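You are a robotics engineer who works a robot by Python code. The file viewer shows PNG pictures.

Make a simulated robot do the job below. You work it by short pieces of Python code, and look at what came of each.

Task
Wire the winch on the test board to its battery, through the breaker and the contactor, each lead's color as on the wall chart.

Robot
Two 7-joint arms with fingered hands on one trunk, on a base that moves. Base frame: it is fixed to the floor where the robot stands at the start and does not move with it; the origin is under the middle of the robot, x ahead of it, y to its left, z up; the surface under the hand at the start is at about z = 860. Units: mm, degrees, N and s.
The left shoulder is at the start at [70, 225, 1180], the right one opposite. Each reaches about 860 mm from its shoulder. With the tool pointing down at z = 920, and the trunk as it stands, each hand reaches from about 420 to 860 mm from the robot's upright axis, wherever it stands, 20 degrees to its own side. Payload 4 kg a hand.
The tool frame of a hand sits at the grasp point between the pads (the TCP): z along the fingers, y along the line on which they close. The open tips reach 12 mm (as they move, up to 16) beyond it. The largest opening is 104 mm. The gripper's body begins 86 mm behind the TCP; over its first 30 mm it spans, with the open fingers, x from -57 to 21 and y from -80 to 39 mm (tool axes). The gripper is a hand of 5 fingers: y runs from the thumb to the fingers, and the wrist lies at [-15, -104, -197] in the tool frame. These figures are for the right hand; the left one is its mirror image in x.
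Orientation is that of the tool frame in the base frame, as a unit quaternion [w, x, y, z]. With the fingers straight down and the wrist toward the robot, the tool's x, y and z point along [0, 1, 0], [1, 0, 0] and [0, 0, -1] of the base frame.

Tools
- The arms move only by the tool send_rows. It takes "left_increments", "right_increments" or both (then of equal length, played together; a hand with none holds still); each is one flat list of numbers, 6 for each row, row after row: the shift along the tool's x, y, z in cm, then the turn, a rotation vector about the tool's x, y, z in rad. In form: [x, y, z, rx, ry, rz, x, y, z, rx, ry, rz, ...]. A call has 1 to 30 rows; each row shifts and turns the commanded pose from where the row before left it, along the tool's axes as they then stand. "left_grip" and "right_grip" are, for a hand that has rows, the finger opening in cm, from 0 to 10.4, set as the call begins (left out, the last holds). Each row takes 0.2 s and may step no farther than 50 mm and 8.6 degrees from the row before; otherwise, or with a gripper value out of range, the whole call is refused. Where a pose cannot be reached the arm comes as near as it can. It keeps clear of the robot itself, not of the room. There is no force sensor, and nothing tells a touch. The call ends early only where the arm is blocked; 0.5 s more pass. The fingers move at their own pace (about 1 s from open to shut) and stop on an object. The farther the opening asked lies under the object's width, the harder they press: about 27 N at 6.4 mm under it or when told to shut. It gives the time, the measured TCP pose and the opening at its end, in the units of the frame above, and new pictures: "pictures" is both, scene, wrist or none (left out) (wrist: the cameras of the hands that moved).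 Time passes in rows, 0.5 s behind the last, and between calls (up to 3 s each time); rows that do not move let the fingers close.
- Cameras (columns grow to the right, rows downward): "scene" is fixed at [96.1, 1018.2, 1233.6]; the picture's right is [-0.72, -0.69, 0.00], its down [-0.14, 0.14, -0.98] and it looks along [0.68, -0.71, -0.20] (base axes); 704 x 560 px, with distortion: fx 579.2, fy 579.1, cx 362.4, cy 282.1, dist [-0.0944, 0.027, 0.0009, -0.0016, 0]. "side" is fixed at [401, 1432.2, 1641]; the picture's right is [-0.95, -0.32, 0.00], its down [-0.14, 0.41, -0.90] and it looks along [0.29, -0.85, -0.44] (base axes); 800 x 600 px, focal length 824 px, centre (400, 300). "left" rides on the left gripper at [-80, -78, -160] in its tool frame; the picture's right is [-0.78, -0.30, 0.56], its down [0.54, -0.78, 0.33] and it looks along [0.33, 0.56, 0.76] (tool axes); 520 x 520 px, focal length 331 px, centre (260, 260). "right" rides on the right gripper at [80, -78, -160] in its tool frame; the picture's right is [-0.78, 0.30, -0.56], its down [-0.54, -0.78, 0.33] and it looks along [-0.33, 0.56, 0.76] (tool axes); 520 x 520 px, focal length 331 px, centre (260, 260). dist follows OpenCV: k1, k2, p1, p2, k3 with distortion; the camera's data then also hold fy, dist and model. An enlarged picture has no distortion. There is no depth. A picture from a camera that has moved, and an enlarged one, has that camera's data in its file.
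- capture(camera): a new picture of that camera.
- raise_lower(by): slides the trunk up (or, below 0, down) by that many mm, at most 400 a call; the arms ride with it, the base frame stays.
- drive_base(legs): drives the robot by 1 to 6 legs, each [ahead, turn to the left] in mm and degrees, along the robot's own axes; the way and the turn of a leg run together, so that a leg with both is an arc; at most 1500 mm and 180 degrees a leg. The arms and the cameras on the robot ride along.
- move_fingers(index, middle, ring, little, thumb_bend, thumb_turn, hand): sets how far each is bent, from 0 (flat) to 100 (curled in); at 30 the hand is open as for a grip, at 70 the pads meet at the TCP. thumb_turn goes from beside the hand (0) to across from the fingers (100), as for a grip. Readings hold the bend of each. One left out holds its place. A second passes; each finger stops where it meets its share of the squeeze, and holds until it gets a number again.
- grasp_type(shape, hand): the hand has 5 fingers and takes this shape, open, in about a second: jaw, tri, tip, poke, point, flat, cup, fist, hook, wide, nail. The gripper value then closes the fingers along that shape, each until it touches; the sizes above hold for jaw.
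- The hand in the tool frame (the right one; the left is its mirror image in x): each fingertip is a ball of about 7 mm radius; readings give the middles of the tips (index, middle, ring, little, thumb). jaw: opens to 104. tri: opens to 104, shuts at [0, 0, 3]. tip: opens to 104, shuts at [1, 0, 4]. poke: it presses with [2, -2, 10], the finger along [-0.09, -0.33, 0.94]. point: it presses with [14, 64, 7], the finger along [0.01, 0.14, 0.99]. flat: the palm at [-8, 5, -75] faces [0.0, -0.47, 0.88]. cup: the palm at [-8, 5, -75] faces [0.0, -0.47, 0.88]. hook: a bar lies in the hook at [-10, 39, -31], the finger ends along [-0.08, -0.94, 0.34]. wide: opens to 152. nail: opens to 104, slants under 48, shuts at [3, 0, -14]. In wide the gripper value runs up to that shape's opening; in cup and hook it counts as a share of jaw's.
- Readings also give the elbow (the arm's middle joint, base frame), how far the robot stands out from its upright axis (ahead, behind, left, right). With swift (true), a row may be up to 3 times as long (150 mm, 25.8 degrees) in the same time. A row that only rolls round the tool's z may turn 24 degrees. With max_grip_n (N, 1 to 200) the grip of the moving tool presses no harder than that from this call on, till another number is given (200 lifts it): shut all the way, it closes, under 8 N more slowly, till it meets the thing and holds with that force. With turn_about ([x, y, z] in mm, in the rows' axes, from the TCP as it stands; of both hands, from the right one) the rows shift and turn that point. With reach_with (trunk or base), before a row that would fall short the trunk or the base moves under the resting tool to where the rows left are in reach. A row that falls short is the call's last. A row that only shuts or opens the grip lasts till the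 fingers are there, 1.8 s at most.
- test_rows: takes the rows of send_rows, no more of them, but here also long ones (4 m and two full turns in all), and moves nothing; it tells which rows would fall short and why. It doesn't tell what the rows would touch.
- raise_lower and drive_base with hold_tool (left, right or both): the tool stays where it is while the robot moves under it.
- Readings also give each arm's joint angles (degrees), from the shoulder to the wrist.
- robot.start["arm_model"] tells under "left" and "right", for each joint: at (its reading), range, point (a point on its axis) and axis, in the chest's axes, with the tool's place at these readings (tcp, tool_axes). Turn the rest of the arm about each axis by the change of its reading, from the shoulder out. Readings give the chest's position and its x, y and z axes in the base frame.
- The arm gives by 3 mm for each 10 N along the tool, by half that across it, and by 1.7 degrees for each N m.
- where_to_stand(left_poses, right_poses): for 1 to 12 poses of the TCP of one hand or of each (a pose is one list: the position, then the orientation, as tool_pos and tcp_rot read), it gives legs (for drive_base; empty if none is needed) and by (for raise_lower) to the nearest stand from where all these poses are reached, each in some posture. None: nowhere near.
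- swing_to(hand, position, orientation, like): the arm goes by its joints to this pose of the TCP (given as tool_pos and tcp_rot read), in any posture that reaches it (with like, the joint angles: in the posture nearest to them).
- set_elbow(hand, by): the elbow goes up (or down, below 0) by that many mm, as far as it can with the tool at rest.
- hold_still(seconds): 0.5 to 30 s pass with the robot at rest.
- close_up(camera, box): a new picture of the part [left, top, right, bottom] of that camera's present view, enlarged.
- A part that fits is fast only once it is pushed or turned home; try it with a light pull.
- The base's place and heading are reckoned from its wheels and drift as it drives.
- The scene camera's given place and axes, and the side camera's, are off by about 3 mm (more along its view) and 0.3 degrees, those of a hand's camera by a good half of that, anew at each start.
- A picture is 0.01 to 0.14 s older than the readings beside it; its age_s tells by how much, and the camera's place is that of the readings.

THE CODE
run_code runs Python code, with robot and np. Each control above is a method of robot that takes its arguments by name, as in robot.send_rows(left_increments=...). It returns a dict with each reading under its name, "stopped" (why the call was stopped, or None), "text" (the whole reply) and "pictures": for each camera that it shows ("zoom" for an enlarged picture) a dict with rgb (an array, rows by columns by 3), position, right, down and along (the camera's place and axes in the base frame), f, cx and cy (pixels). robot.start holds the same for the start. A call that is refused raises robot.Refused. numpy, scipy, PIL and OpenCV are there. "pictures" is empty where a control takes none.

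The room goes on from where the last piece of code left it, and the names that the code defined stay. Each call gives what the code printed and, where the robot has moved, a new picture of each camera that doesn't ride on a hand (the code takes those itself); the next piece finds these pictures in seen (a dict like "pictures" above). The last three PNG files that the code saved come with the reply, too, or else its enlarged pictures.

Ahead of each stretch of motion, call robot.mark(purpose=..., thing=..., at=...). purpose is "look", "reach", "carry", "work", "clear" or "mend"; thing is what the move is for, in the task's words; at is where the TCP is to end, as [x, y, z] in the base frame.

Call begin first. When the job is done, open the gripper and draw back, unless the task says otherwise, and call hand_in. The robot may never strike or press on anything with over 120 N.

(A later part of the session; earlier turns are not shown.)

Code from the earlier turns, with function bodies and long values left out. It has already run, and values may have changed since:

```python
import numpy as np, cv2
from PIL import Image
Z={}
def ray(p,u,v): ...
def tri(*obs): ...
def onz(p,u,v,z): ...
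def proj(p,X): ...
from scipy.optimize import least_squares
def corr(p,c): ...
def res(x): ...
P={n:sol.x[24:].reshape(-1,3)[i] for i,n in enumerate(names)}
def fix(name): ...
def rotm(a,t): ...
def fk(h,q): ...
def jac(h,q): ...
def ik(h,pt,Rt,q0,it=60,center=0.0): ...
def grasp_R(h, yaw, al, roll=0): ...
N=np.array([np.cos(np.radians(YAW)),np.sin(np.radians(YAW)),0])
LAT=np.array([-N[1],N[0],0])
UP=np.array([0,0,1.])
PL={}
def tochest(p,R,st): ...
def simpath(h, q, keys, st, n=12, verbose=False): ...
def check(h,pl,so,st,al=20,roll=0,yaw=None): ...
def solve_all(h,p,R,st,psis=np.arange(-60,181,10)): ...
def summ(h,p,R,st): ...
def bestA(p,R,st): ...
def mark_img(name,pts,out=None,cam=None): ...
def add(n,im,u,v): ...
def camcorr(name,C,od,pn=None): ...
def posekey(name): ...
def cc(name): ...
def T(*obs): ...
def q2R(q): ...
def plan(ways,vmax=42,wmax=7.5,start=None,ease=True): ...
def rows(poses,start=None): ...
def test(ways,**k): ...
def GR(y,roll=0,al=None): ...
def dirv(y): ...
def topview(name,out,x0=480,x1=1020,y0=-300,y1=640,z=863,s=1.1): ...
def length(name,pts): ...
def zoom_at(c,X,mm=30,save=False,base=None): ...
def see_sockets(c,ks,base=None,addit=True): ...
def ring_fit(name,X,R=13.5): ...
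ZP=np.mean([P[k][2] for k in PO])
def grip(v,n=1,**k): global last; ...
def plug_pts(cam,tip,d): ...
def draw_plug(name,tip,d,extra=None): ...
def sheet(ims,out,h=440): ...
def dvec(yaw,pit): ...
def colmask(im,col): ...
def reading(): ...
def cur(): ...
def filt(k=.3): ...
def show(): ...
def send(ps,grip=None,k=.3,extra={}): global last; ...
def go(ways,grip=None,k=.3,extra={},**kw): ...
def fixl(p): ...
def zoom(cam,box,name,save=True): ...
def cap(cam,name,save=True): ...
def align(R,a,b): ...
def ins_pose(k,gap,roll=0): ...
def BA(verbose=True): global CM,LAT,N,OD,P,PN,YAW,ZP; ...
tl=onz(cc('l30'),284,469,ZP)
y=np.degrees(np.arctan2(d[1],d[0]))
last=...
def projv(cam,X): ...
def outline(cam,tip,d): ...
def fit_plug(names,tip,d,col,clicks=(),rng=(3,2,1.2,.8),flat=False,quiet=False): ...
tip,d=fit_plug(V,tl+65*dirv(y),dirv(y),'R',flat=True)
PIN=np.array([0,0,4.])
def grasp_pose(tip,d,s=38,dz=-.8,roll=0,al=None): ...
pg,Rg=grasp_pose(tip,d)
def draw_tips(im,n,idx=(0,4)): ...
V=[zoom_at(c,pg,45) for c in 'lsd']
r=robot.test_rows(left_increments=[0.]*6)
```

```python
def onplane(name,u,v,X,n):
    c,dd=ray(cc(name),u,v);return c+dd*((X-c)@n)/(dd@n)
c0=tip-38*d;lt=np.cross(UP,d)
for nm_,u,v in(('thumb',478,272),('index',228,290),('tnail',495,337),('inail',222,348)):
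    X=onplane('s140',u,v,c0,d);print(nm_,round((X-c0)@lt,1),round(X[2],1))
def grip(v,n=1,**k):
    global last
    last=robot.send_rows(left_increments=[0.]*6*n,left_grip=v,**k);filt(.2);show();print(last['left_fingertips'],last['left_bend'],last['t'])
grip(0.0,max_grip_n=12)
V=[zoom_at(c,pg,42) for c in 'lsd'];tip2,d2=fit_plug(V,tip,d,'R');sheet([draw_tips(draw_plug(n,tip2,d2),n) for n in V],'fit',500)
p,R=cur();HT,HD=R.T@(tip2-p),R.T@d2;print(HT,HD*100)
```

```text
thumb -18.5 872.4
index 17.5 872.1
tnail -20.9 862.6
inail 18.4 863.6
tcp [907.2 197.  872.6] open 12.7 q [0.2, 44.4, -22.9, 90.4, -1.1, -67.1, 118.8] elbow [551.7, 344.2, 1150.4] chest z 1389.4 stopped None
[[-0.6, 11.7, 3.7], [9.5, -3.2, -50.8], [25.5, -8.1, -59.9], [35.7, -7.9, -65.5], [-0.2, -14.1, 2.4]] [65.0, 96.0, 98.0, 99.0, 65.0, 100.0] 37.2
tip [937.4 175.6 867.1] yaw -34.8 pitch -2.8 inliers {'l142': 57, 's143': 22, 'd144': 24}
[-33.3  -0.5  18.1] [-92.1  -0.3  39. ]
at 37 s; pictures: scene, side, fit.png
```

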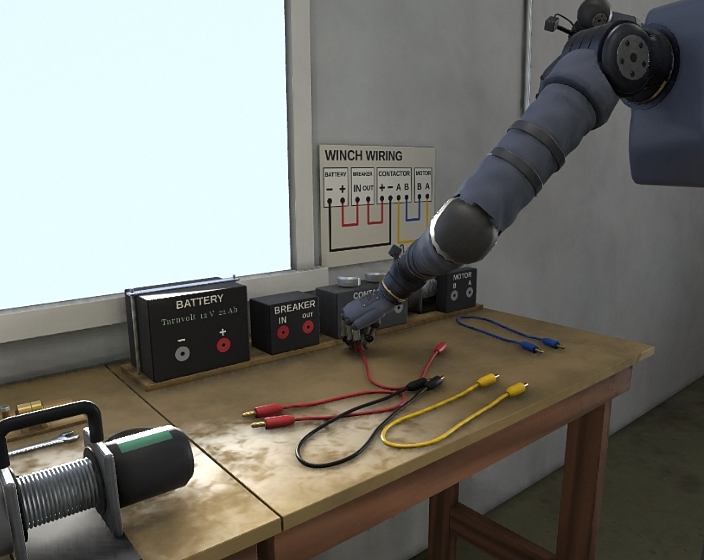

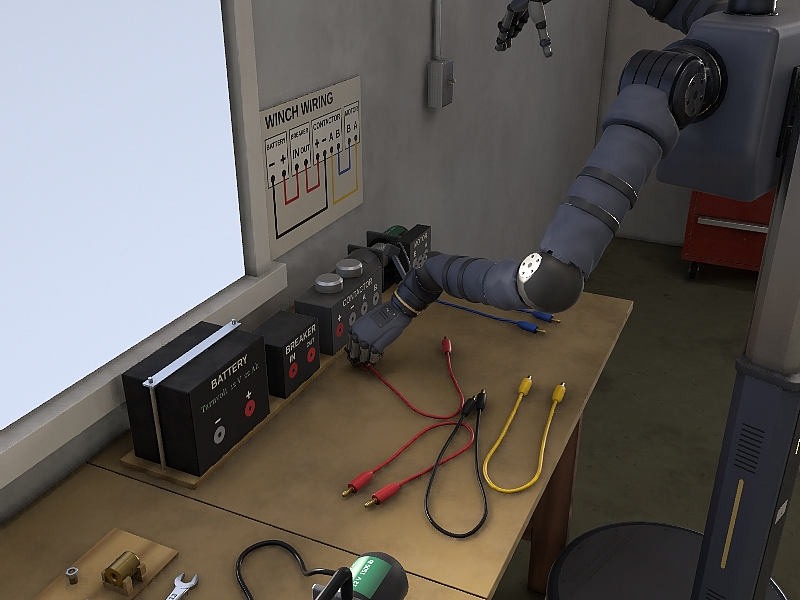

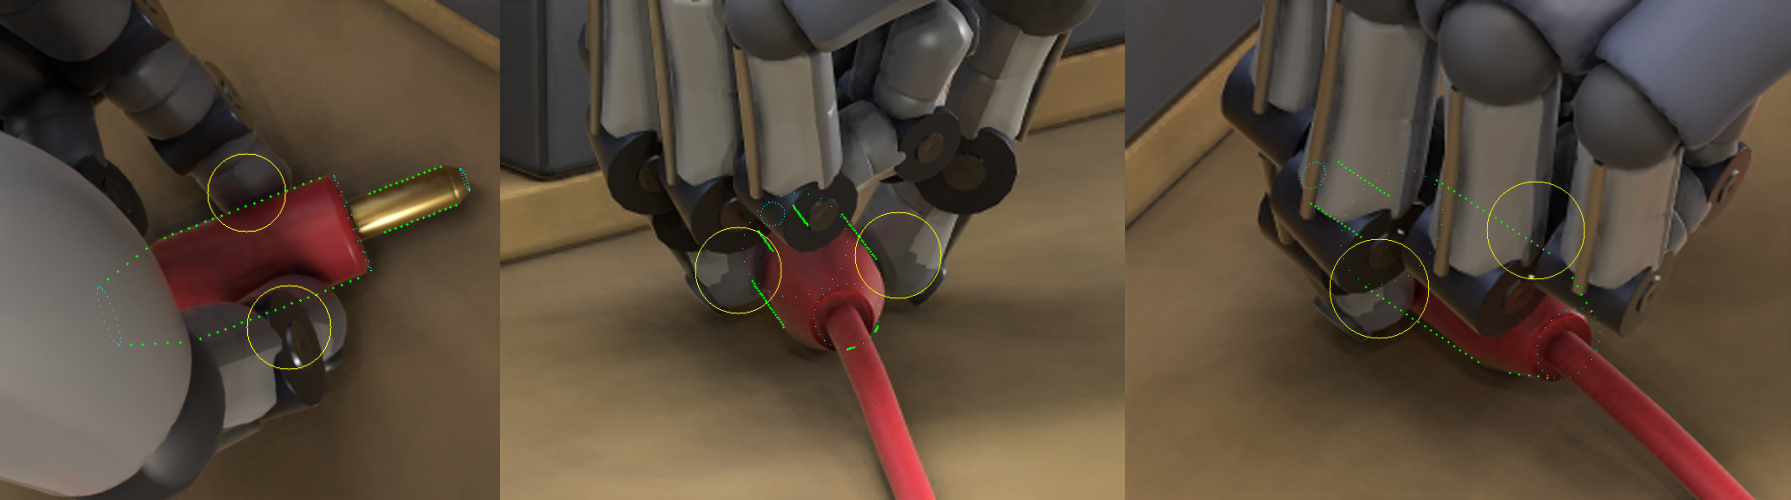

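```python
tip2,d2=fit_plug(V[:1],tip,d,'R',flat=True);p,R=cur();HT,HD=R.T@(tip2-p),R.T@d2;print(HT,HD*100)
pt,Rt=ins_pose('OUT',12)
robot.mark(purpose='carry',thing='first red lead to breaker OUT',at=[float(v) for v in pt+32*N])
W=[(p+[-2,0,25],R),(pt-6*N,Rt),(pt,Rt)]
go(W,vmax=30);print(last['left_fingertips'],last['t'])
def look(k,col,half=50,ret=False):
    global V,TIP,DIR,HT,HD
    p,R=cur();tp=p+R@HT
    V=[v for v in [zoom_at(c,tp-18*N,half) for c in 'lsd'] if v]
    TIP,DIR=fit_plug(V,tp,R@HD,col,rng=(4,3,2,1.2,.8));sheet([draw_plug(n,TIP,DIR,P[k]) for n in V],'fit',500)
    e=TIP-P[k];print('tip to socket: along %.1f left %.1f up %.1f; yaw off %.1f pitch %.1f'%(e@N,e@LAT,e[2],np.degrees(np.arcsin(DIR@LAT)),np.degrees(np.arcsin(DIR[2]))),'in hand',R.T@(TIP-p),R.T@DIR*100)
look('OUT','R')
```

```text
tip [936.8 174.7 869.8] yaw -35.8 pitch 0.0 inliers {'l142': 58}
[-34.3  -1.6  15.6] [-93.9  -2.   34.4]
tcp [921.7 284.8 919.1] open 12.7 q [3.1, 44.1, -12.5, 88.3, 2.5, -86.7, 128.4] elbow [563.6, 342.2, 1154.0] chest z 1389.9 stopped None
  reading - aim [0.9 0.5 0.3] [-0.  -0.3  0.1]
[[-0.6, 11.7, 3.7], [9.3, -2.1, -57.9], [24.8, -5.8, -63.9], [37.1, -6.2, -69.8], [-0.2, -14.1, 2.4]] 39.2
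tip [960.4 278.9 919.6] yaw -4.4 pitch 4.5 inliers {'l145': 34, 's146': 44, 'd147': 45}
tip to socket: along -9.6 left -0.6 up 3.6; yaw off 1.5 pitch 4.5 in hand [-37.5  -2.3  13.1] [-96.3   0.6  27.1]
at 40 s; pictures: scene, side, fit.png
```

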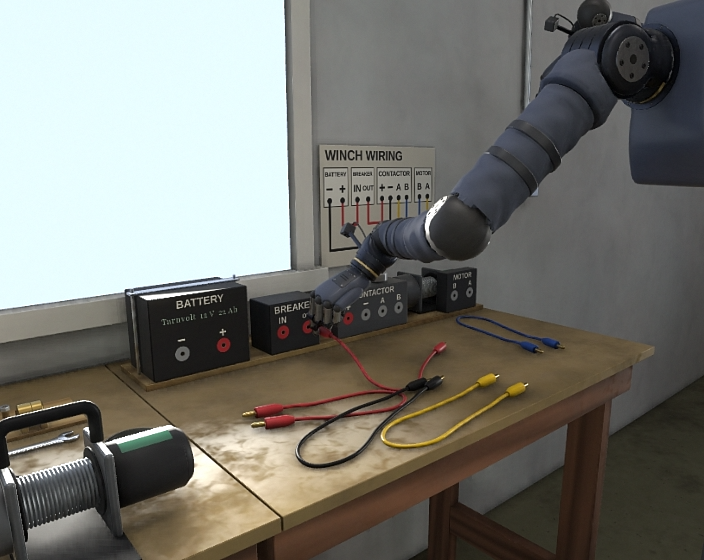

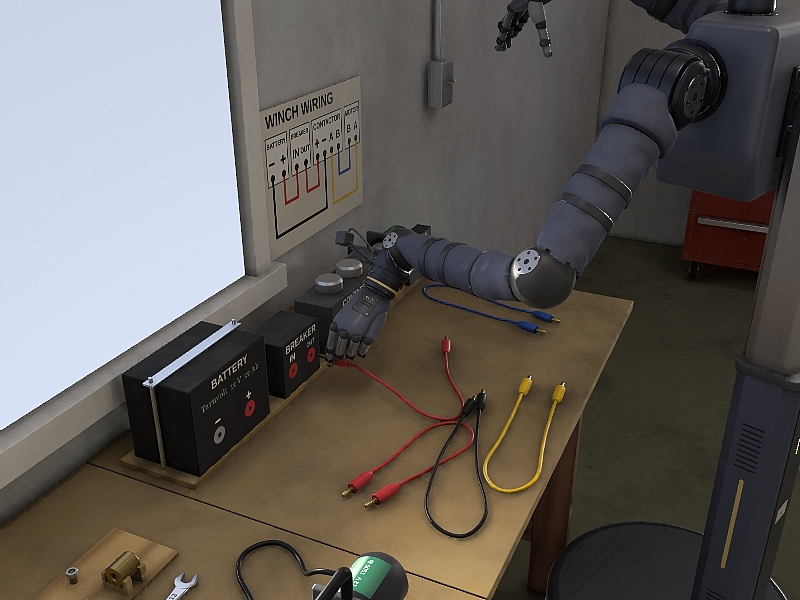

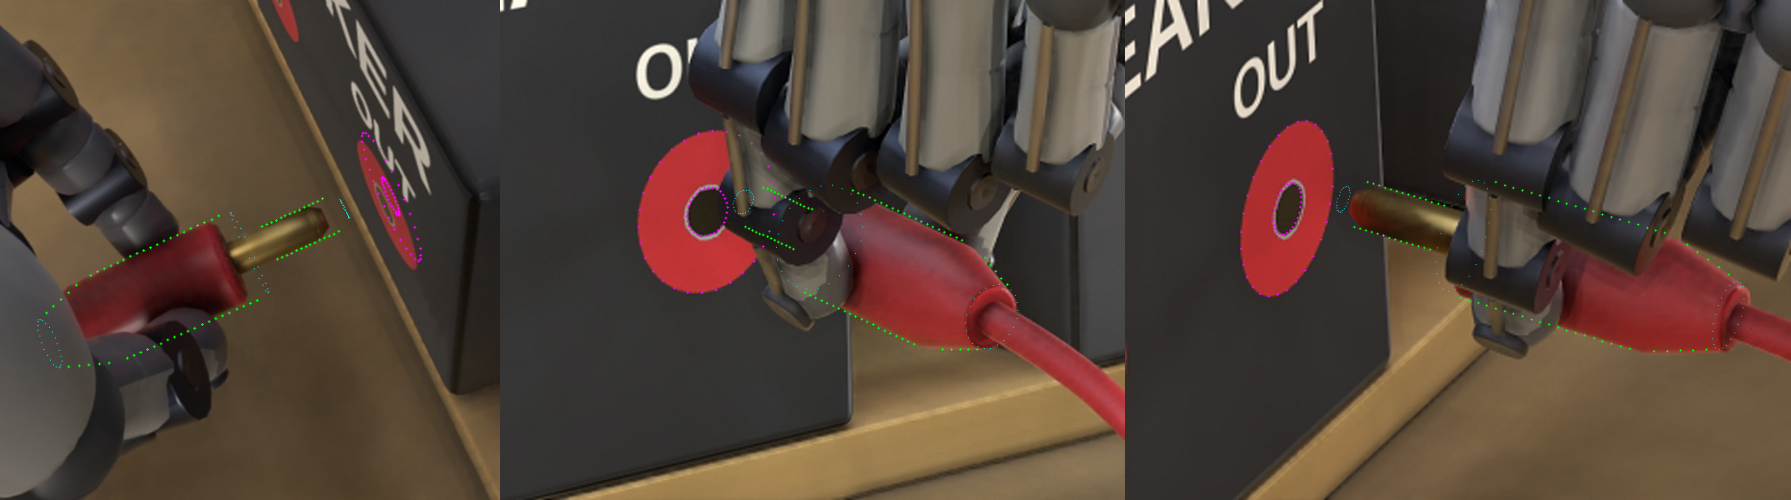

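```python
Vhold=list(V)
# sizes from clean views of lying plugs
def clk(n,pts,tip,d):
    out=[]
    for u,v in pts:
        c,dd=ray(cc(n),u,v);A=np.c_[dd,-d];t=np.linalg.lstsq(A,tip-c,rcond=None)[0];X=c+dd*t[0];out.append((round(-t[1],1),round(np.linalg.norm(X-(tip+t[1]*d)),1)))
    return out
k=520/500
t0=np.array([938.7,175.2,869.5]);d0=dvec(-34.8,0)
print(clk('l134',[(430*k,185*k),(303*k,187*k),(341*k,270*k),(140*k,247*k),(178*k,339*k),(87*k,293*k),(103*k,343*k)],t0,d0))
a=zoom_at('s',PL['Yb'][0]+6*dirv(PL['Yb'][1]),40,True);b=zoom_at('d',PL['Ba'][0]+6*dirv(PL['Ba'][1]),40,True)
for n,pl in((a,'Yb'),(b,'Ba')):
    t_,d_=fit_plug([n],P[pl+'_p'],dirv(PL[pl][1]),pl[0],flat=True);Image.fromarray(draw_plug(n,t_,d_)).save(n+'.png')
Image.fromarray(Z[Vhold[0]]['rgb']).save('c.png');print(ring_fit(Vhold[0],P['OUT']),ring_fit(Vhold[1],P['OUT']),ring_fit(Vhold[2],P['OUT']))
```

```text
[(np.float64(0.2), np.float64(0.1)), (np.float64(21.0), np.float64(7.9)), (np.float64(20.6), np.float64(8.0)), (np.float64(52.4), np.float64(8.6)), (np.float64(52.0), np.float64(8.8)), (np.float64(64.4), np.float64(4.5)), (np.float64(64.9), np.float64(4.8))]
tip [541.9 150.  869.8] yaw -90.4 pitch -0.0 inliers {'s148': 49}
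tip [604.5 -29.3 869.8] yaw 158.8 pitch 0.0 inliers {'d149': 75}
(array([408.7, 212.3]), array([-0.8, -1.8]), np.float64(7.417741411553608), 17) (array([233. , 238.6]), array([0.2, 0.1]), np.float64(13.506071581563694), 49) (array([195.1, 250.5]), array([0.1, 0.1]), np.float64(13.550981371184395), 72)
at 40 s; pictures: s148.png, d149.png, c.png
```

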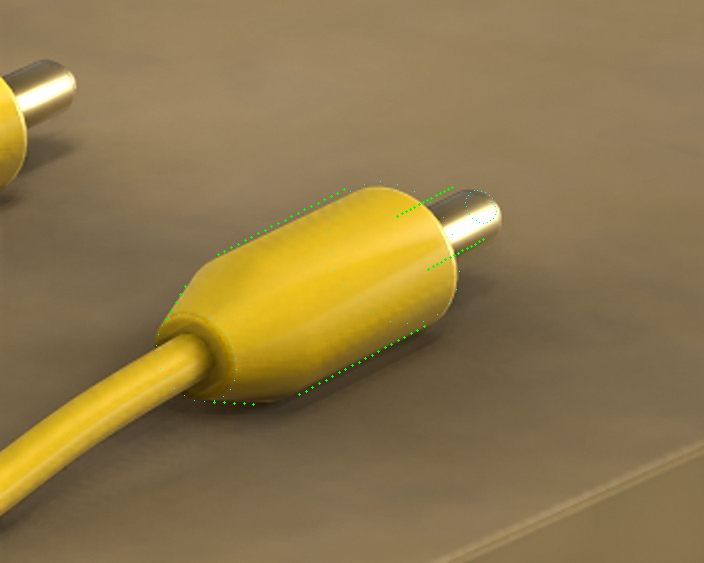

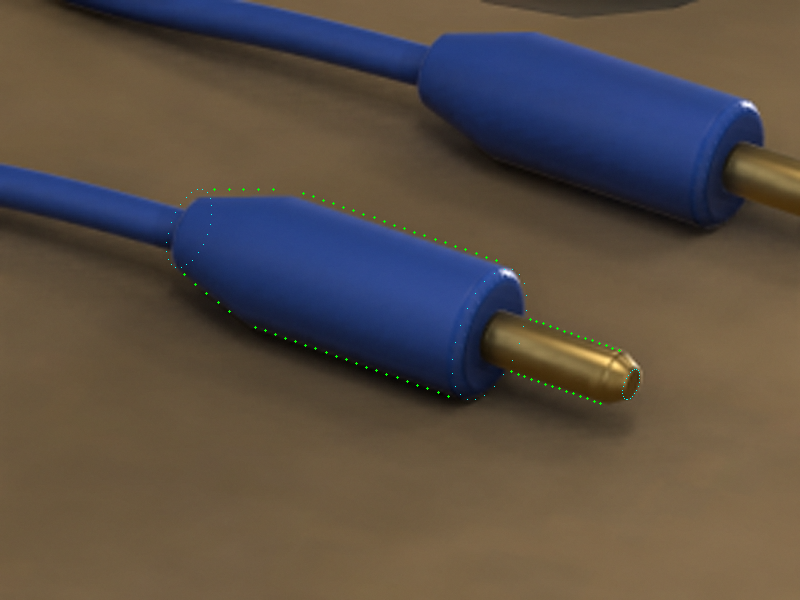

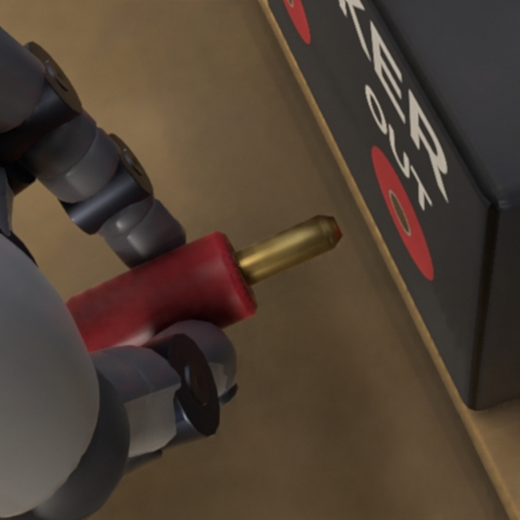

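```python
RB,CE,TL,RT,RP=8.55,52,64.4,4.7,3.45;SL=(RB-RT)/(TL-CE)
def plug_pts(cam,tip,d):
    out=[]
    for s,r,part in [(s,RP,0) for s in np.arange(3,17,1.)]+[(s,RB,1) for s in np.arange(23,51.6,1.5)]+[(s,RB-(s-CE)*SL,2) for s in (54,56,58,60,62)]:
        c=tip-s*d;v=cam['position']-c;vp=v-(v@d)*d;L=np.linalg.norm(vp);vp/=L;n=np.cross(d,vp)
        k=np.clip(r/L+(0 if part<2 else SL*(v@d)/L),-.95,.95)
        for sg in(1,-1):out.append((c+r*(vp*k+sg*n*np.sqrt(1-k*k)),sg*n,part))
    return out
def outline(cam,tip,d):
    out=[];k=cam['f']/((tip-30*d-cam['position'])@cam['along'])
    ax=(proj(cam,tip)-proj(cam,tip-65*d));fs=np.linalg.norm(ax)/k/65;ax/=np.linalg.norm(ax);lt=np.array([-ax[1],ax[0]])
    a=np.cross(d,UP);a/=np.linalg.norm(a);b=np.cross(d,a);th=np.linspace(0,2*np.pi,180,endpoint=False);U=np.cos(th)[:,None]*a+np.sin(th)[:,None]*b
    hull=cv2.convexHull(np.vstack([projv(cam,tip-s*d+r*U[::6]) for s,r in((21,RB-.2),(CE,RB),(TL,RT))]).astype('f4'))
    for X,n,part in plug_pts(cam,tip,d):
        s=(tip-X)@d;uv=proj(cam,X);ins=cv2.pointPolygonTest(hull,(float(uv[0]),float(uv[1])),True)/k
        if (part==0 and ins>-1.5) or (part==2 and ins>.4):continue
        e=proj(cam,X+n)-uv;n2=lt*np.sign(e@lt)
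        if part==2:n2=n2-ax*SL/max(fs,.4);n2/=np.linalg.norm(n2)
        out.append(np.r_[s,X-(tip-s*d),n2,min(part,1),1])
    for s,r,part in((20.7,7.9,1),(0.1,1.9,0)):
        uv=projv(cam,tip-s*d+r*U);c=proj(cam,tip-s*d);la=(uv-c)@lt/k;al_=(uv-c)@ax
        for t in ([-6.8,-6.3,-5.8,-5.3,5.3,5.8,6.3,6.8] if part else [-1.2,-.8,-.4,0,.4,.8,1.2]):
            m=np.abs(la-t)<.3
            if not m.any():continue
            j=np.where(m)[0][al_[m].argmax()];tg=uv[(j+2)%180]-uv[j-2];n2=np.array([-tg[1],tg[0]]);n2/=np.linalg.norm(n2)+1e-9
            if abs(n2@ax)<.5:n2=ax
            n2=n2*np.sign(n2@ax)
            if part==0 and cv2.pointPolygonTest(hull,(float(uv[j,0]),float(uv[j,1])),True)/k>-1.5:continue
            out.append(np.r_[s,r*U[j],n2,part,1])
    return np.array(out),k
def draw_plug(name,tip,d,extra=None):
    cam=cc(name);im=Z[name]['rgb'].copy();O,k=outline(cam,tip,d)
    for u,v in projv(cam,tip-O[:,:1]*d+O[:,1:4])-.5:cv2.circle(im,(int(round(u)),int(round(v))),1,(0,255,0),-1)
    if extra is not None:
        for t in np.linspace(0,2*np.pi,24,endpoint=False):
            for r in (4,13.5):
                u,v=proj(cam,extra+r*(LAT*np.cos(t)+UP*np.sin(t)))-.5;cv2.circle(im,(int(round(u)),int(round(v))),1,(255,0,255),-1)
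    return im
SH={}
def cc(name):
    q=camcorr(name,CM,OD)
    if name in SH:q['position']=q['position']+SH[name]
    return q
def ring_shift(name,X):
    SH.pop(name,None);cam=cc(name);im=cv2.GaussianBlur(Z[name]['rgb'][...,0].astype('f4'),(0,0),1.2);k=cam['f']/((X-cam['position'])@cam['along'])
    th=np.linspace(0,2*np.pi,90,endpoint=False);uv=projv(cam,X+13.5*(np.cos(th)[:,None]*LAT+np.sin(th)[:,None]*UP));c=proj(cam,X)
    tg=np.roll(uv,-1,0)-np.roll(uv,1,0);n=np.c_[-tg[:,1],tg[:,0]];n/=np.linalg.norm(n,axis=1)[:,None];n*=np.sign(((uv-c)*n).sum(1))[:,None]
    def smp(p):return cv2.remap(im,(p[...,0]-.5).astype('f4'),(p[...,1]-.5).astype('f4'),cv2.INTER_LINEAR,borderMode=cv2.BORDER_REPLICATE)
    g=np.arange(-4,4.01,.1);S_=np.stack(np.meshgrid(g,g,indexing='ij'),-1).reshape(-1,2)*k
    a=smp(uv[None]+S_[:,None]-n[None]*.35*k);b=smp(uv[None]+S_[:,None]+n[None]*.35*k)
    sc=np.clip(np.log((a+10)/(b+10)),-.2,.8).mean(1);j=sc.argmax();s=S_[j]/k
    SH[name]=-(s[0]*cam['right']+s[1]*cam['down']);return np.round(s,1).tolist(),round(float(sc[j]),2)
def measure(k,col,clicks=()):
    global TIP,DIR
    p,R=cur();sh=[ring_shift(n,P[k]) for n in V];print('ring shifts',sh)
    for n,s in zip(V,sh):
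        if s[1]<.15:SH.pop(n)
    TIP,DIR=fit_plug(V,p+R@HT,R@HD,col,clicks=clicks,rng=(4,3,2,1.2,.8));sheet([draw_plug(n,TIP,DIR,P[k]) for n in V],'fit',520)
    e=TIP-P[k];print('tip to socket: along %.1f left %.1f up %.1f; yaw off %.1f pitch %.1f'%(e@N,e@LAT,e[2],np.degrees(np.arcsin(DIR@LAT)),np.degrees(np.arcsin(DIR[2]))),'in hand',R.T@(TIP-p),R.T@DIR*100)
def look(k,col,half=50):
    global V
    p,R=cur();V=[v for v in [zoom_at(c,p+R@HT-18*N,half) for c in 'lsd'] if v];measure(k,col)
V=Vhold;measure('OUT','R')
```

```text
ring shifts [([-0.9, 1.6], 0.59), ([0.0, -0.1], 0.56), ([-0.1, -0.1], 0.8)]
tip [957.9 280.1 920.1] yaw -4.6 pitch 4.6 inliers {'l145': 55, 's146': 43, 'd147': 57}
tip to socket: along -12.2 left 0.4 up 4.1; yaw off 1.3 pitch 4.6 in hand [-35.2  -1.3  11.7] [-96.3   0.2  26.8]
at 40 s; pictures: fit.png
```

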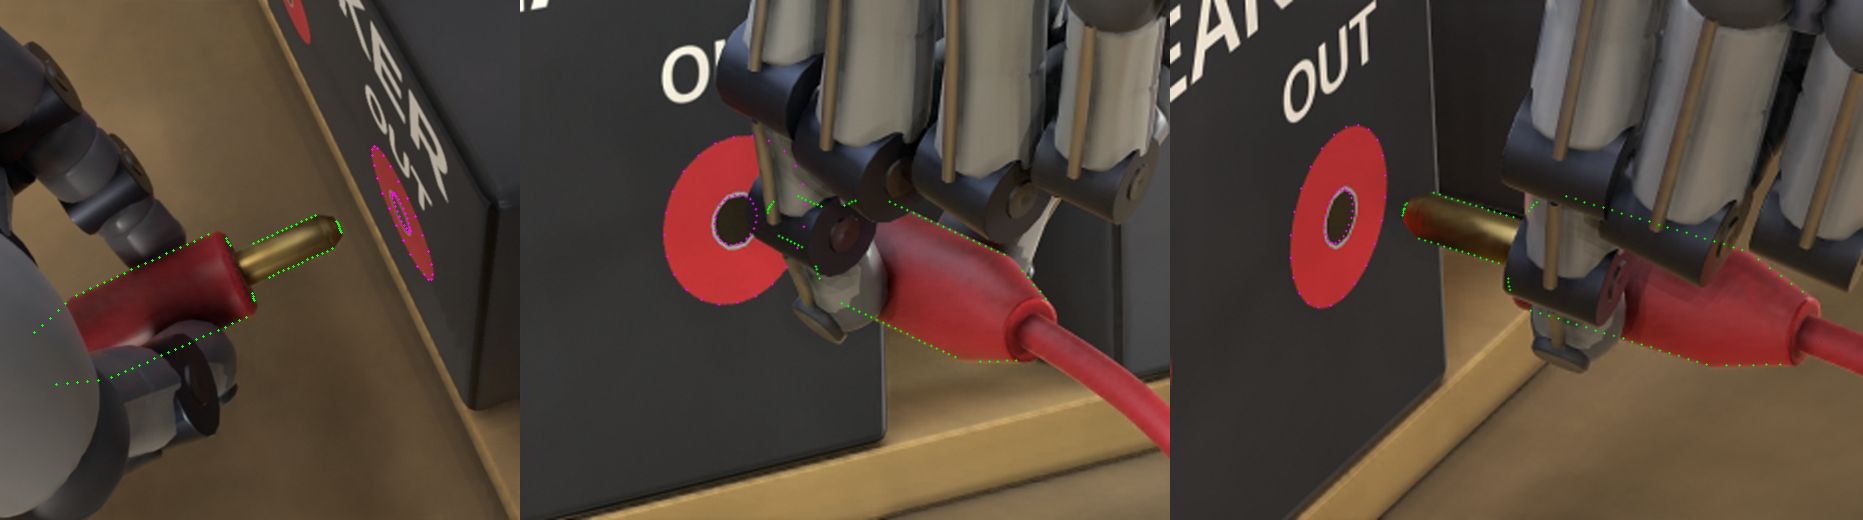

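```python
def adopt():
    global HT,HD
    p,R=cur();HT,HD=R.T@(TIP-p),R.T@DIR
def aim(k,gap):
    p,R=cur();Rn=align(R,HD,N);return P[k]-gap*N-Rn@HT,Rn
adopt();go([aim('OUT',2.5)],vmax=6,k=.15);print(last['left_fingertips'],last['t']);look('OUT','R')
```

```text
tcp [931.7 283.5 918.2] open 13.1 q [7.8, 43.7, -14.0, 83.8, 5.0, -88.2, 122.6] elbow [580.9, 327.9, 1153.6] chest z 1389.9 stopped None
  reading - aim [ 0.9 -0.4  0.4] [-0.1 -0.1  0.2]
[[-0.6, 11.7, 3.7], [9.3, -2.1, -57.9], [24.9, -4.7, -65.0], [37.1, -6.2, -69.8], [-0.8, -14.2, 3.1]] 40.9
ring shifts [([-0.6, 0.6], 0.3), ([-0.4, 0.0], 0.41), ([0.0, -0.2], 0.74)]
tip [967.4 279.2 915.8] yaw -5.2 pitch 0.4 inliers {'l150': 50, 's151': 51, 'd152': 52}
tip to socket: along -2.7 left 0.5 up -0.2; yaw off 0.7 pitch 0.4 in hand [-34.9  -0.8  11.9] [-96.5   1.4  26.2]
at 41 s; pictures: scene, side, fit.png
```

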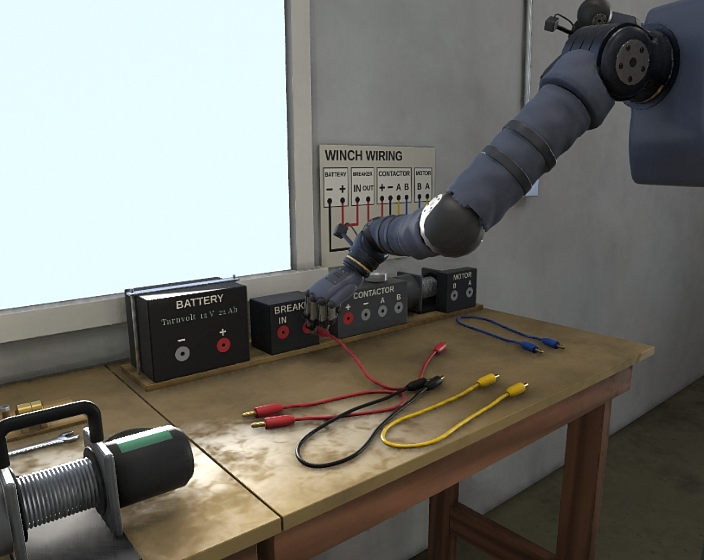

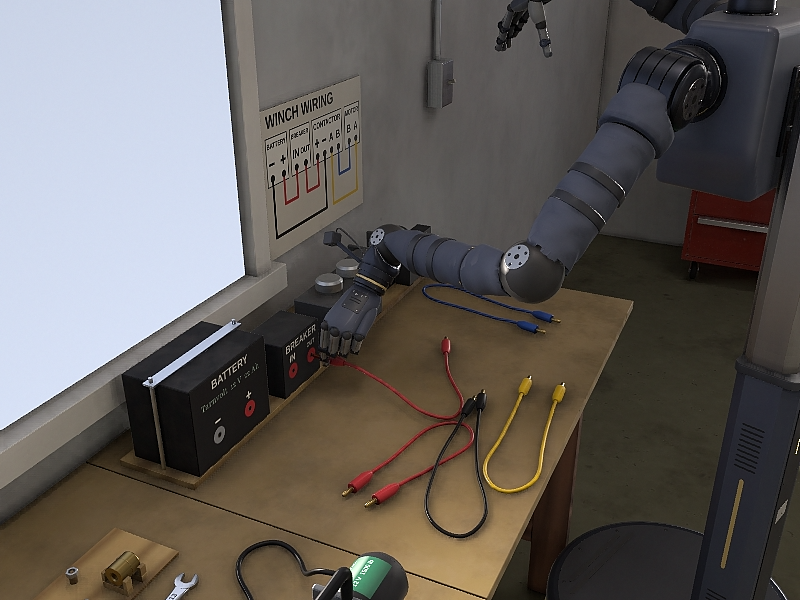

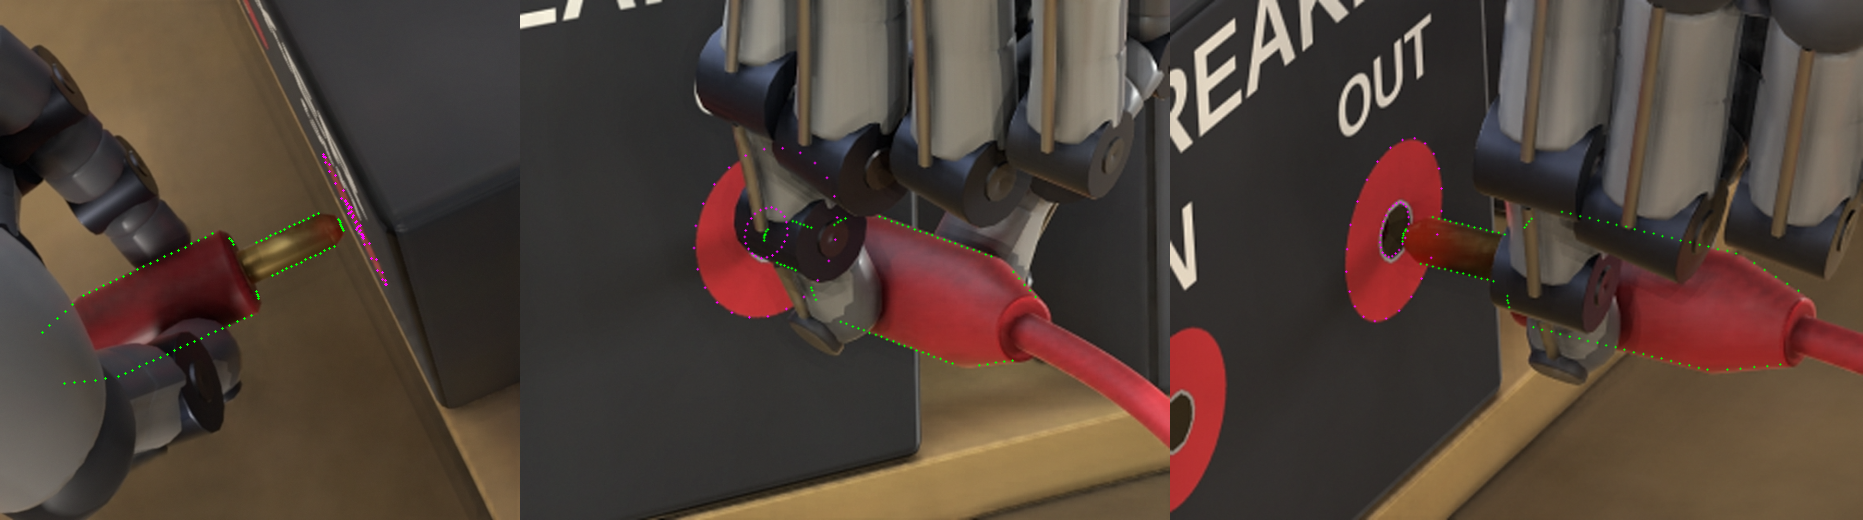

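```python
adopt();pt,Rt=aim('OUT',-13);robot.mark(purpose='work',thing='first red plug into breaker OUT',at=[float(v) for v in pt+8*N])
go([(pt,Rt)],vmax=5,k=0);print(last['left_fingertips'],last['t'])
def look_in(k,col,half=45):
    global V,TIP,DIR
    p,R=cur();V=[v for v in [zoom_at(c,P[k]-20*N,half) for c in 'lsd'] if v]
    best=None
    TIP,DIR=fit_plug(V[1:],p+R@HT,R@HD,col,rng=(4,3,2,1.2,.8));sheet([draw_plug(n,TIP,DIR,P[k]) for n in V],'fit',520)
    e=TIP-P[k];print('tip to socket: along %.1f left %.1f up %.1f; yaw off %.1f pitch %.1f'%(e@N,e@LAT,e[2],np.degrees(np.arcsin(DIR@LAT)),np.degrees(np.arcsin(DIR[2]))),'in hand',R.T@(TIP-p))
look_in('OUT','R')
```

```text
tcp [943.7 283.6 917.7] open 11.7 q [11.1, 43.9, -16.4, 80.3, 5.8, -86.8, 121.5] elbow [594.2, 326.8, 1156.8] chest z 1389.3 stopped None
  reading - aim [-2.8  1.4 -0.6] [ 0.2 -0.  -0.1]
[[-0.6, 11.7, 3.7], [9.2, -1.7, -58.8], [24.9, -4.7, -65.0], [37.1, -6.2, -69.8], [0.5, -14.0, 3.1]] 42.6
tip [978.5 283.8 920.3] yaw -0.6 pitch 7.1 inliers {'s154': 47, 'd155': 33}
tip to socket: along 7.9 left 6.2 up 4.4; yaw off 5.3 pitch 7.1 in hand [-31.    5.3   6.3]
at 43 s; pictures: scene, side, fit.png
```

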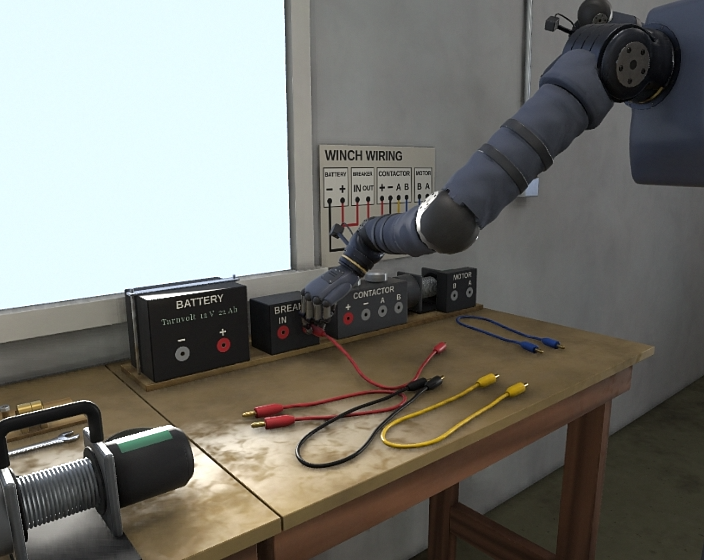

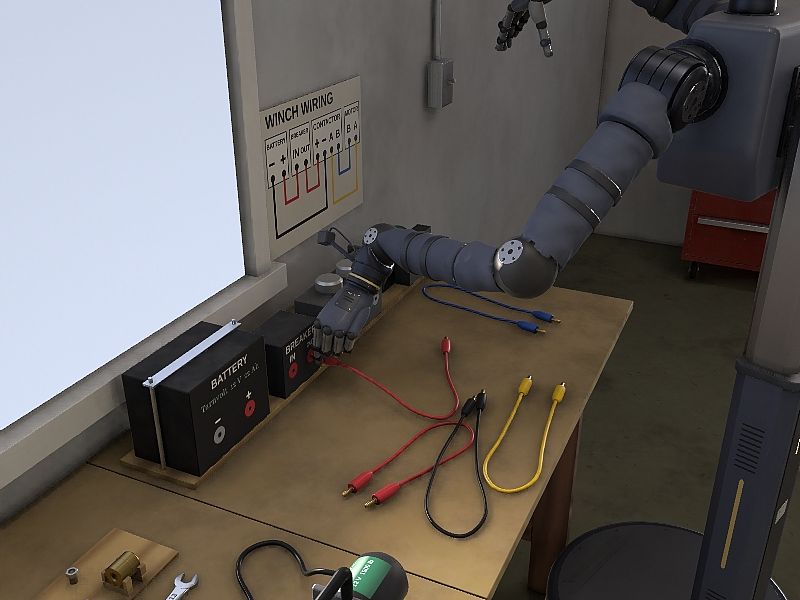

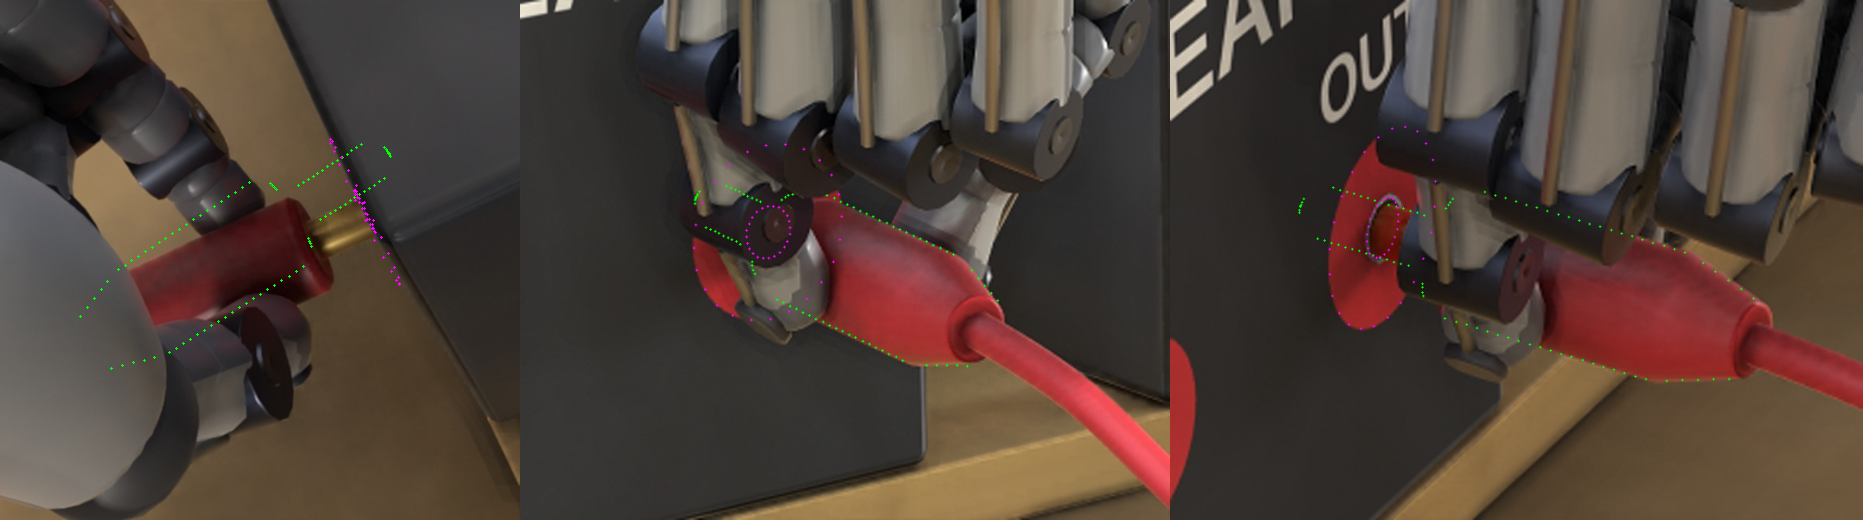

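```python
def fit_plug(names,tip,d,col,clicks=(),rng=(3,2,1.2,.8),flat=False,quiet=False,through=None):
    x=np.r_[tip,np.degrees(np.arctan2(d[1],d[0])),np.degrees(np.arcsin(d[2]))];x0=x.copy();cams={n:cc(n) for n in set(names)|{c[0] for c in clicks}}
    IM={n:cv2.GaussianBlur(Z[n]['rgb'].astype('f4'),(0,0),1.2) for n in names};MK={n:colmask(IM[n],col).astype('f4') for n in names}
    for rg_ in rng:
        meas={};dd=dvec(*x[3:])
        for n in names:
            cam=cams[n];H,Wd=IM[n].shape[:2];O,k=outline(cam,x[:3],dd);X3=x[:3]-O[:,:1]*dd+O[:,1:4];uv0=projv(cam,X3);keep=[]
            for o,c,X in zip(O,uv0,X3):
                if through is not None and (X-through)@N>-2:continue
                t=np.arange(-rg_-.9,rg_+.91,.1)*k;u=(c[0]-.5+t*o[4]).astype('f4')[None];v=(c[1]-.5+t*o[5]).astype('f4')[None]
                if min(u.min(),v.min())<1 or u.max()>Wd-2 or v.max()>H-2:continue
                s=cv2.remap(IM[n],u,v,cv2.INTER_LINEAR)[0];m=cv2.remap(MK[n],u,v,cv2.INTER_LINEAR)[0]
                gq=np.linalg.norm(np.sqrt(s[12:-6]+5)-np.sqrt(s[6:-12]+5),axis=1)/5
                if o[6]>0:gq=gq*np.clip(m[1:-17]-m[17:-1],0,1)
                else:
                    gold=np.clip(((s[:,1]+5)/(s[:,2]+5)-1.25)/.3,0,1)*((s[:,0]+5)/(s[:,1]+5)<1.6);gq=gq*np.maximum(gold[1:-17],.3)*(s[17:-1].max(1)<170)*(s[1:-17].max(1)<200)
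                j=gq.argmax()
                if gq[j]>.12 and 0<j<len(gq)-1:keep.append(np.r_[o,u[0,j+9]+.5,v[0,j+9]+.5])
            meas[n]=(np.array(keep).reshape(-1,10),k)
        def res(y,det=False):
            r=[];dy=dvec(*y[3:])
            for n,(M,k) in meas.items():r.append(((M[:,8:]-projv(cams[n],y[:3]-M[:,:1]*dy+M[:,1:4]))*M[:,4:6]).sum(1)/k/.4)
            if det:return r
            for n,s,u,v in clicks:
                X=y[:3]-s*dy;k=((X-cams[n]['position'])@cams[n]['along'])/cams[n]['f'];r.append(np.tile((proj(cams[n],X)-[u,v])*k/.35,4))
            r.append((y-x0)/[3,3,3,8,8])
            if flat:r.append(np.tile([(y[2]-ZP)/.3,y[4]/.3],10))
            if through is not None:
                e=y[:3]-through;e=e-dy*(e@N)/(dy@N);r.append(np.tile([e@LAT/.5,e[2]/.5],40))
            return np.concatenate(r)
        f=least_squares(res,x,loss='soft_l1' if rg_>2.5 else 'cauchy');x=f.x
    if not quiet:print('tip',x[:3],'yaw %.1f pitch %.1f'%tuple(x[3:]),'inliers',{n:int((np.abs(r)<1.5).sum()) for n,r in zip(meas,res(x,True))})
    return x[:3],dvec(*x[3:])
def look_in(k,col,half=45,new=True,dep=None,cams='lsd'):
    global V,TIP,DIR
    p,R=cur()
    if new:V=[v for v in [zoom_at(c,P[k]-25*N,half) for c in cams] if v]
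    if dep is None:dep=min((reading()[0]+R@HT-P[k])@N,20.5)
    TIP,DIR=fit_plug(V,P[k]+dep*N,N,col,rng=(4,3,2,1.2,.8),through=P[k]);sheet([draw_plug(n,TIP,DIR,P[k]) for n in V],'fit',520)
    e=TIP-P[k];print('depth %.1f; yaw off %.1f pitch %.1f'%(e@N,np.degrees(np.arcsin(DIR@LAT)),np.degrees(np.arcsin(DIR[2]))),'in hand',R.T@(TIP-p))
look_in('OUT','R',new=False)
```

```text
tip [980.3 277.4 916.6] yaw -6.0 pitch 3.6 inliers {'l153': 35, 's154': 45, 'd155': 20}
depth 10.4; yaw off -0.1 pitch 3.6 in hand [-32.5  -0.9  10.6]
at 43 s; pictures: fit.png
```

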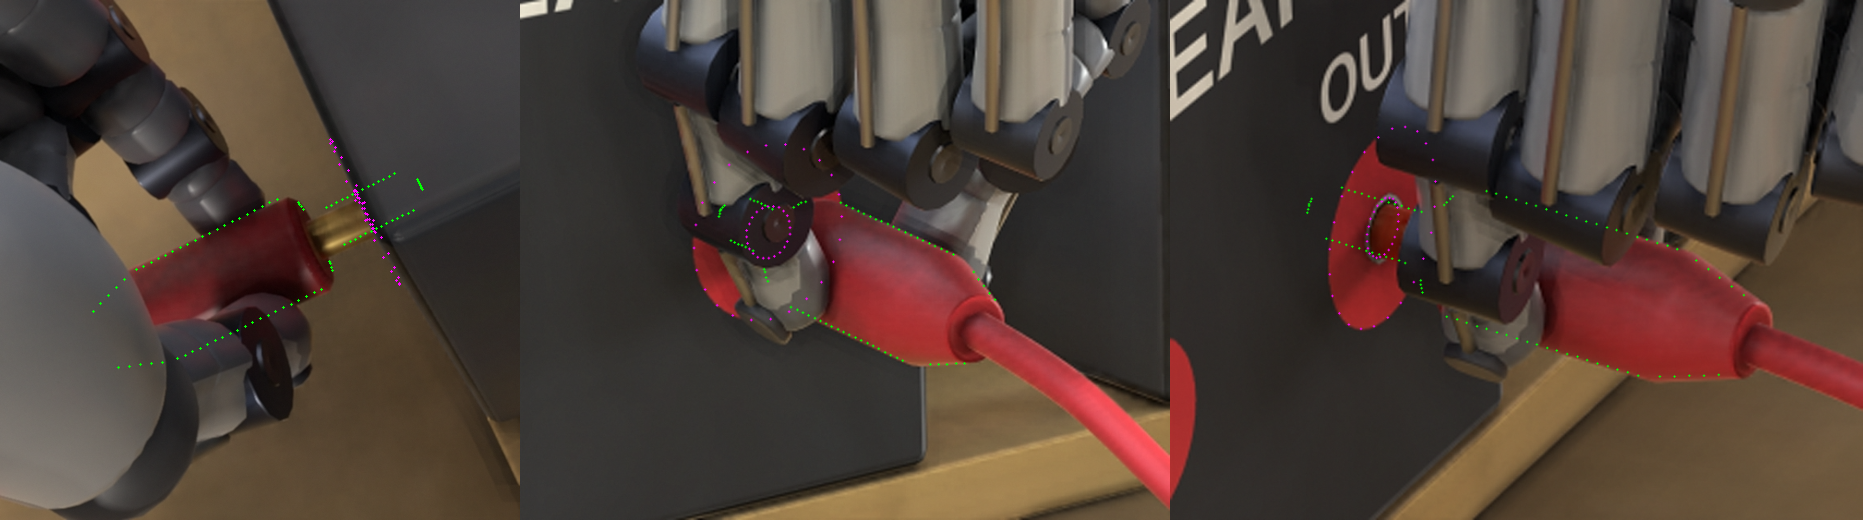

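```python
p,R=cur();go([(p+13*N+[0,0,1.5],R)],vmax=5,k=0);print(last['left_fingertips'],last['t']);look_in('OUT','R')
```

```text
tcp [952.8 281.1 918. ] open 10.7 q [13.8, 43.0, -17.1, 77.4, 5.3, -86.5, 120.2] elbow [602.8, 315.0, 1157.0] chest z 1388.9 stopped None
  reading - aim [-6.7  0.2 -1.8] [0.3 0.3 0.3]
[[-1.4, 11.8, 3.9], [9.2, -1.7, -58.8], [24.9, -4.7, -65.0], [37.1, -6.2, -69.8], [1.8, -12.4, 3.6]] 43.9
tip [982.7 276.3 915.9] yaw -9.6 pitch -0.3 inliers {'l156': 10, 's157': 44, 'd158': 30}
depth 12.9; yaw off -3.7 pitch -0.3 in hand [-21.8  -1.8   9.9]
at 44 s; pictures: scene, side, fit.png
```

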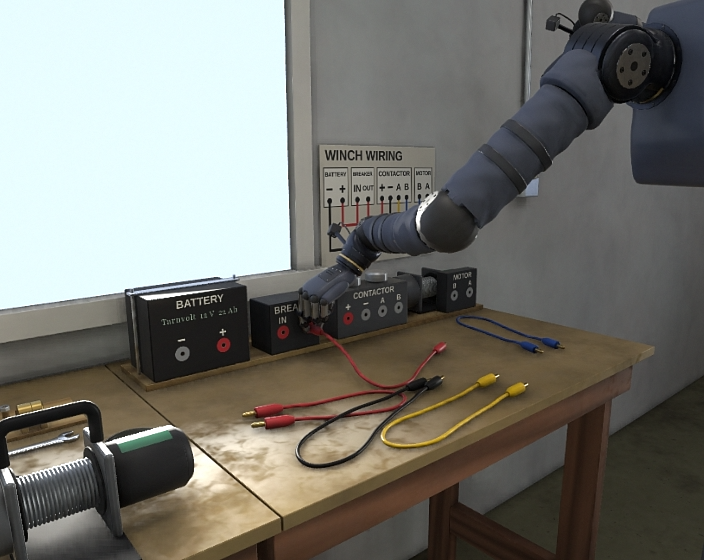

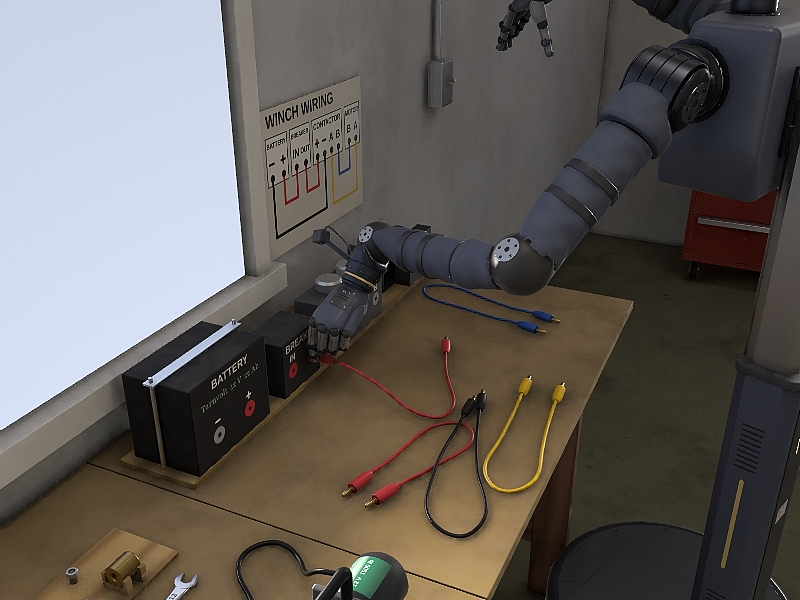

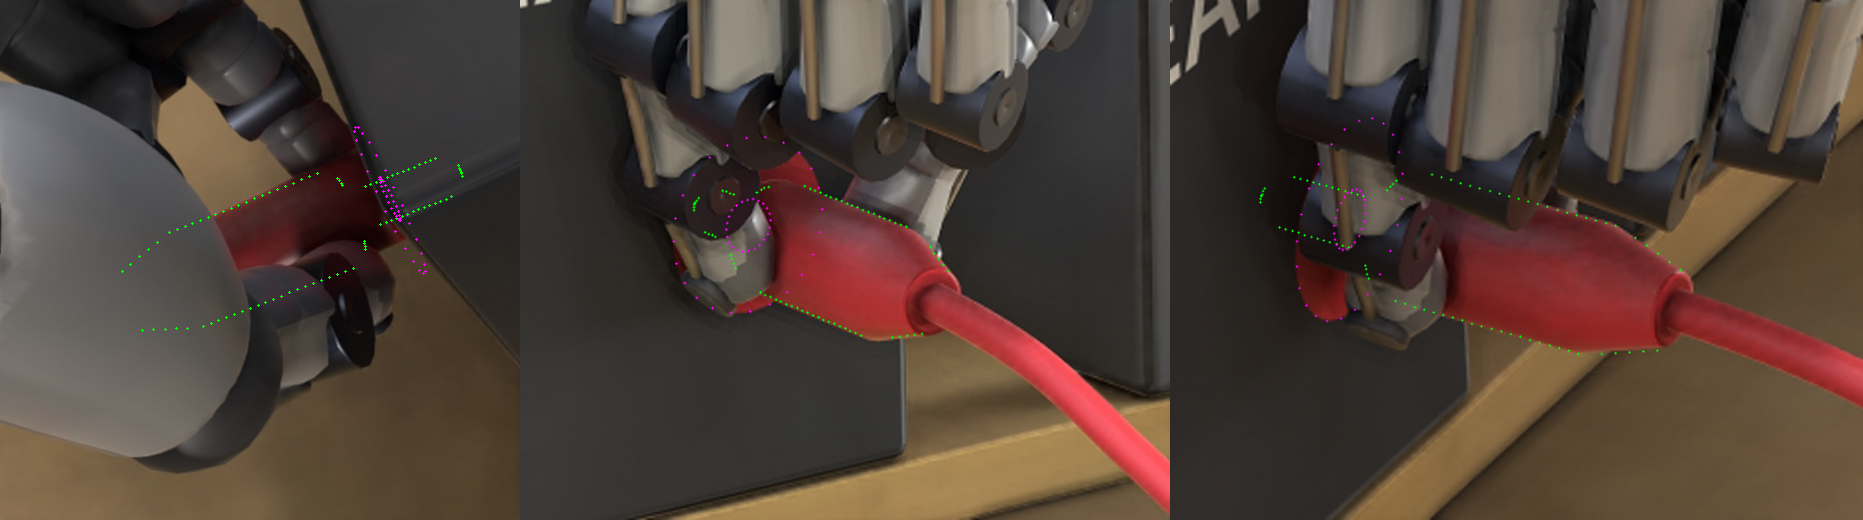

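```python
LOAD=[False]
_fixl=fixl
def fixl(p):
    if not LOAD[0]:_fixl(p)
LOAD[0]=True
look_in('OUT','R',dep=16,half=40)
for dep in(14,16,18,20.5):print(dep,[proj(cc(n),P['OUT']+(dep-TL)*N) for n in V[1:]])
sheet([Z[n]['rgb'] for n in V],'a',560);print([Z[n]['rgb'].shape for n in V])
```

```text
tip [982.8 276.7 916.1] yaw -7.7 pitch 0.9 inliers {'l159': 22, 's160': 43, 'd161': 30}
depth 12.9; yaw off -1.8 pitch 0.9 in hand [-21.8  -1.4   9.7]
14 [array([460.8, 321.2]), array([601.9, 349.1])]
16 [array([452., 318.]), array([585.9, 345.2])]
18 [array([443.3, 314.9]), array([569.9, 341.3])]
20.5 [array([432.4, 310.9]), array([550. , 336.5])]
[(520, 520, 3), (563, 704, 3), (600, 800, 3)]
at 44 s; pictures: fit.png
```

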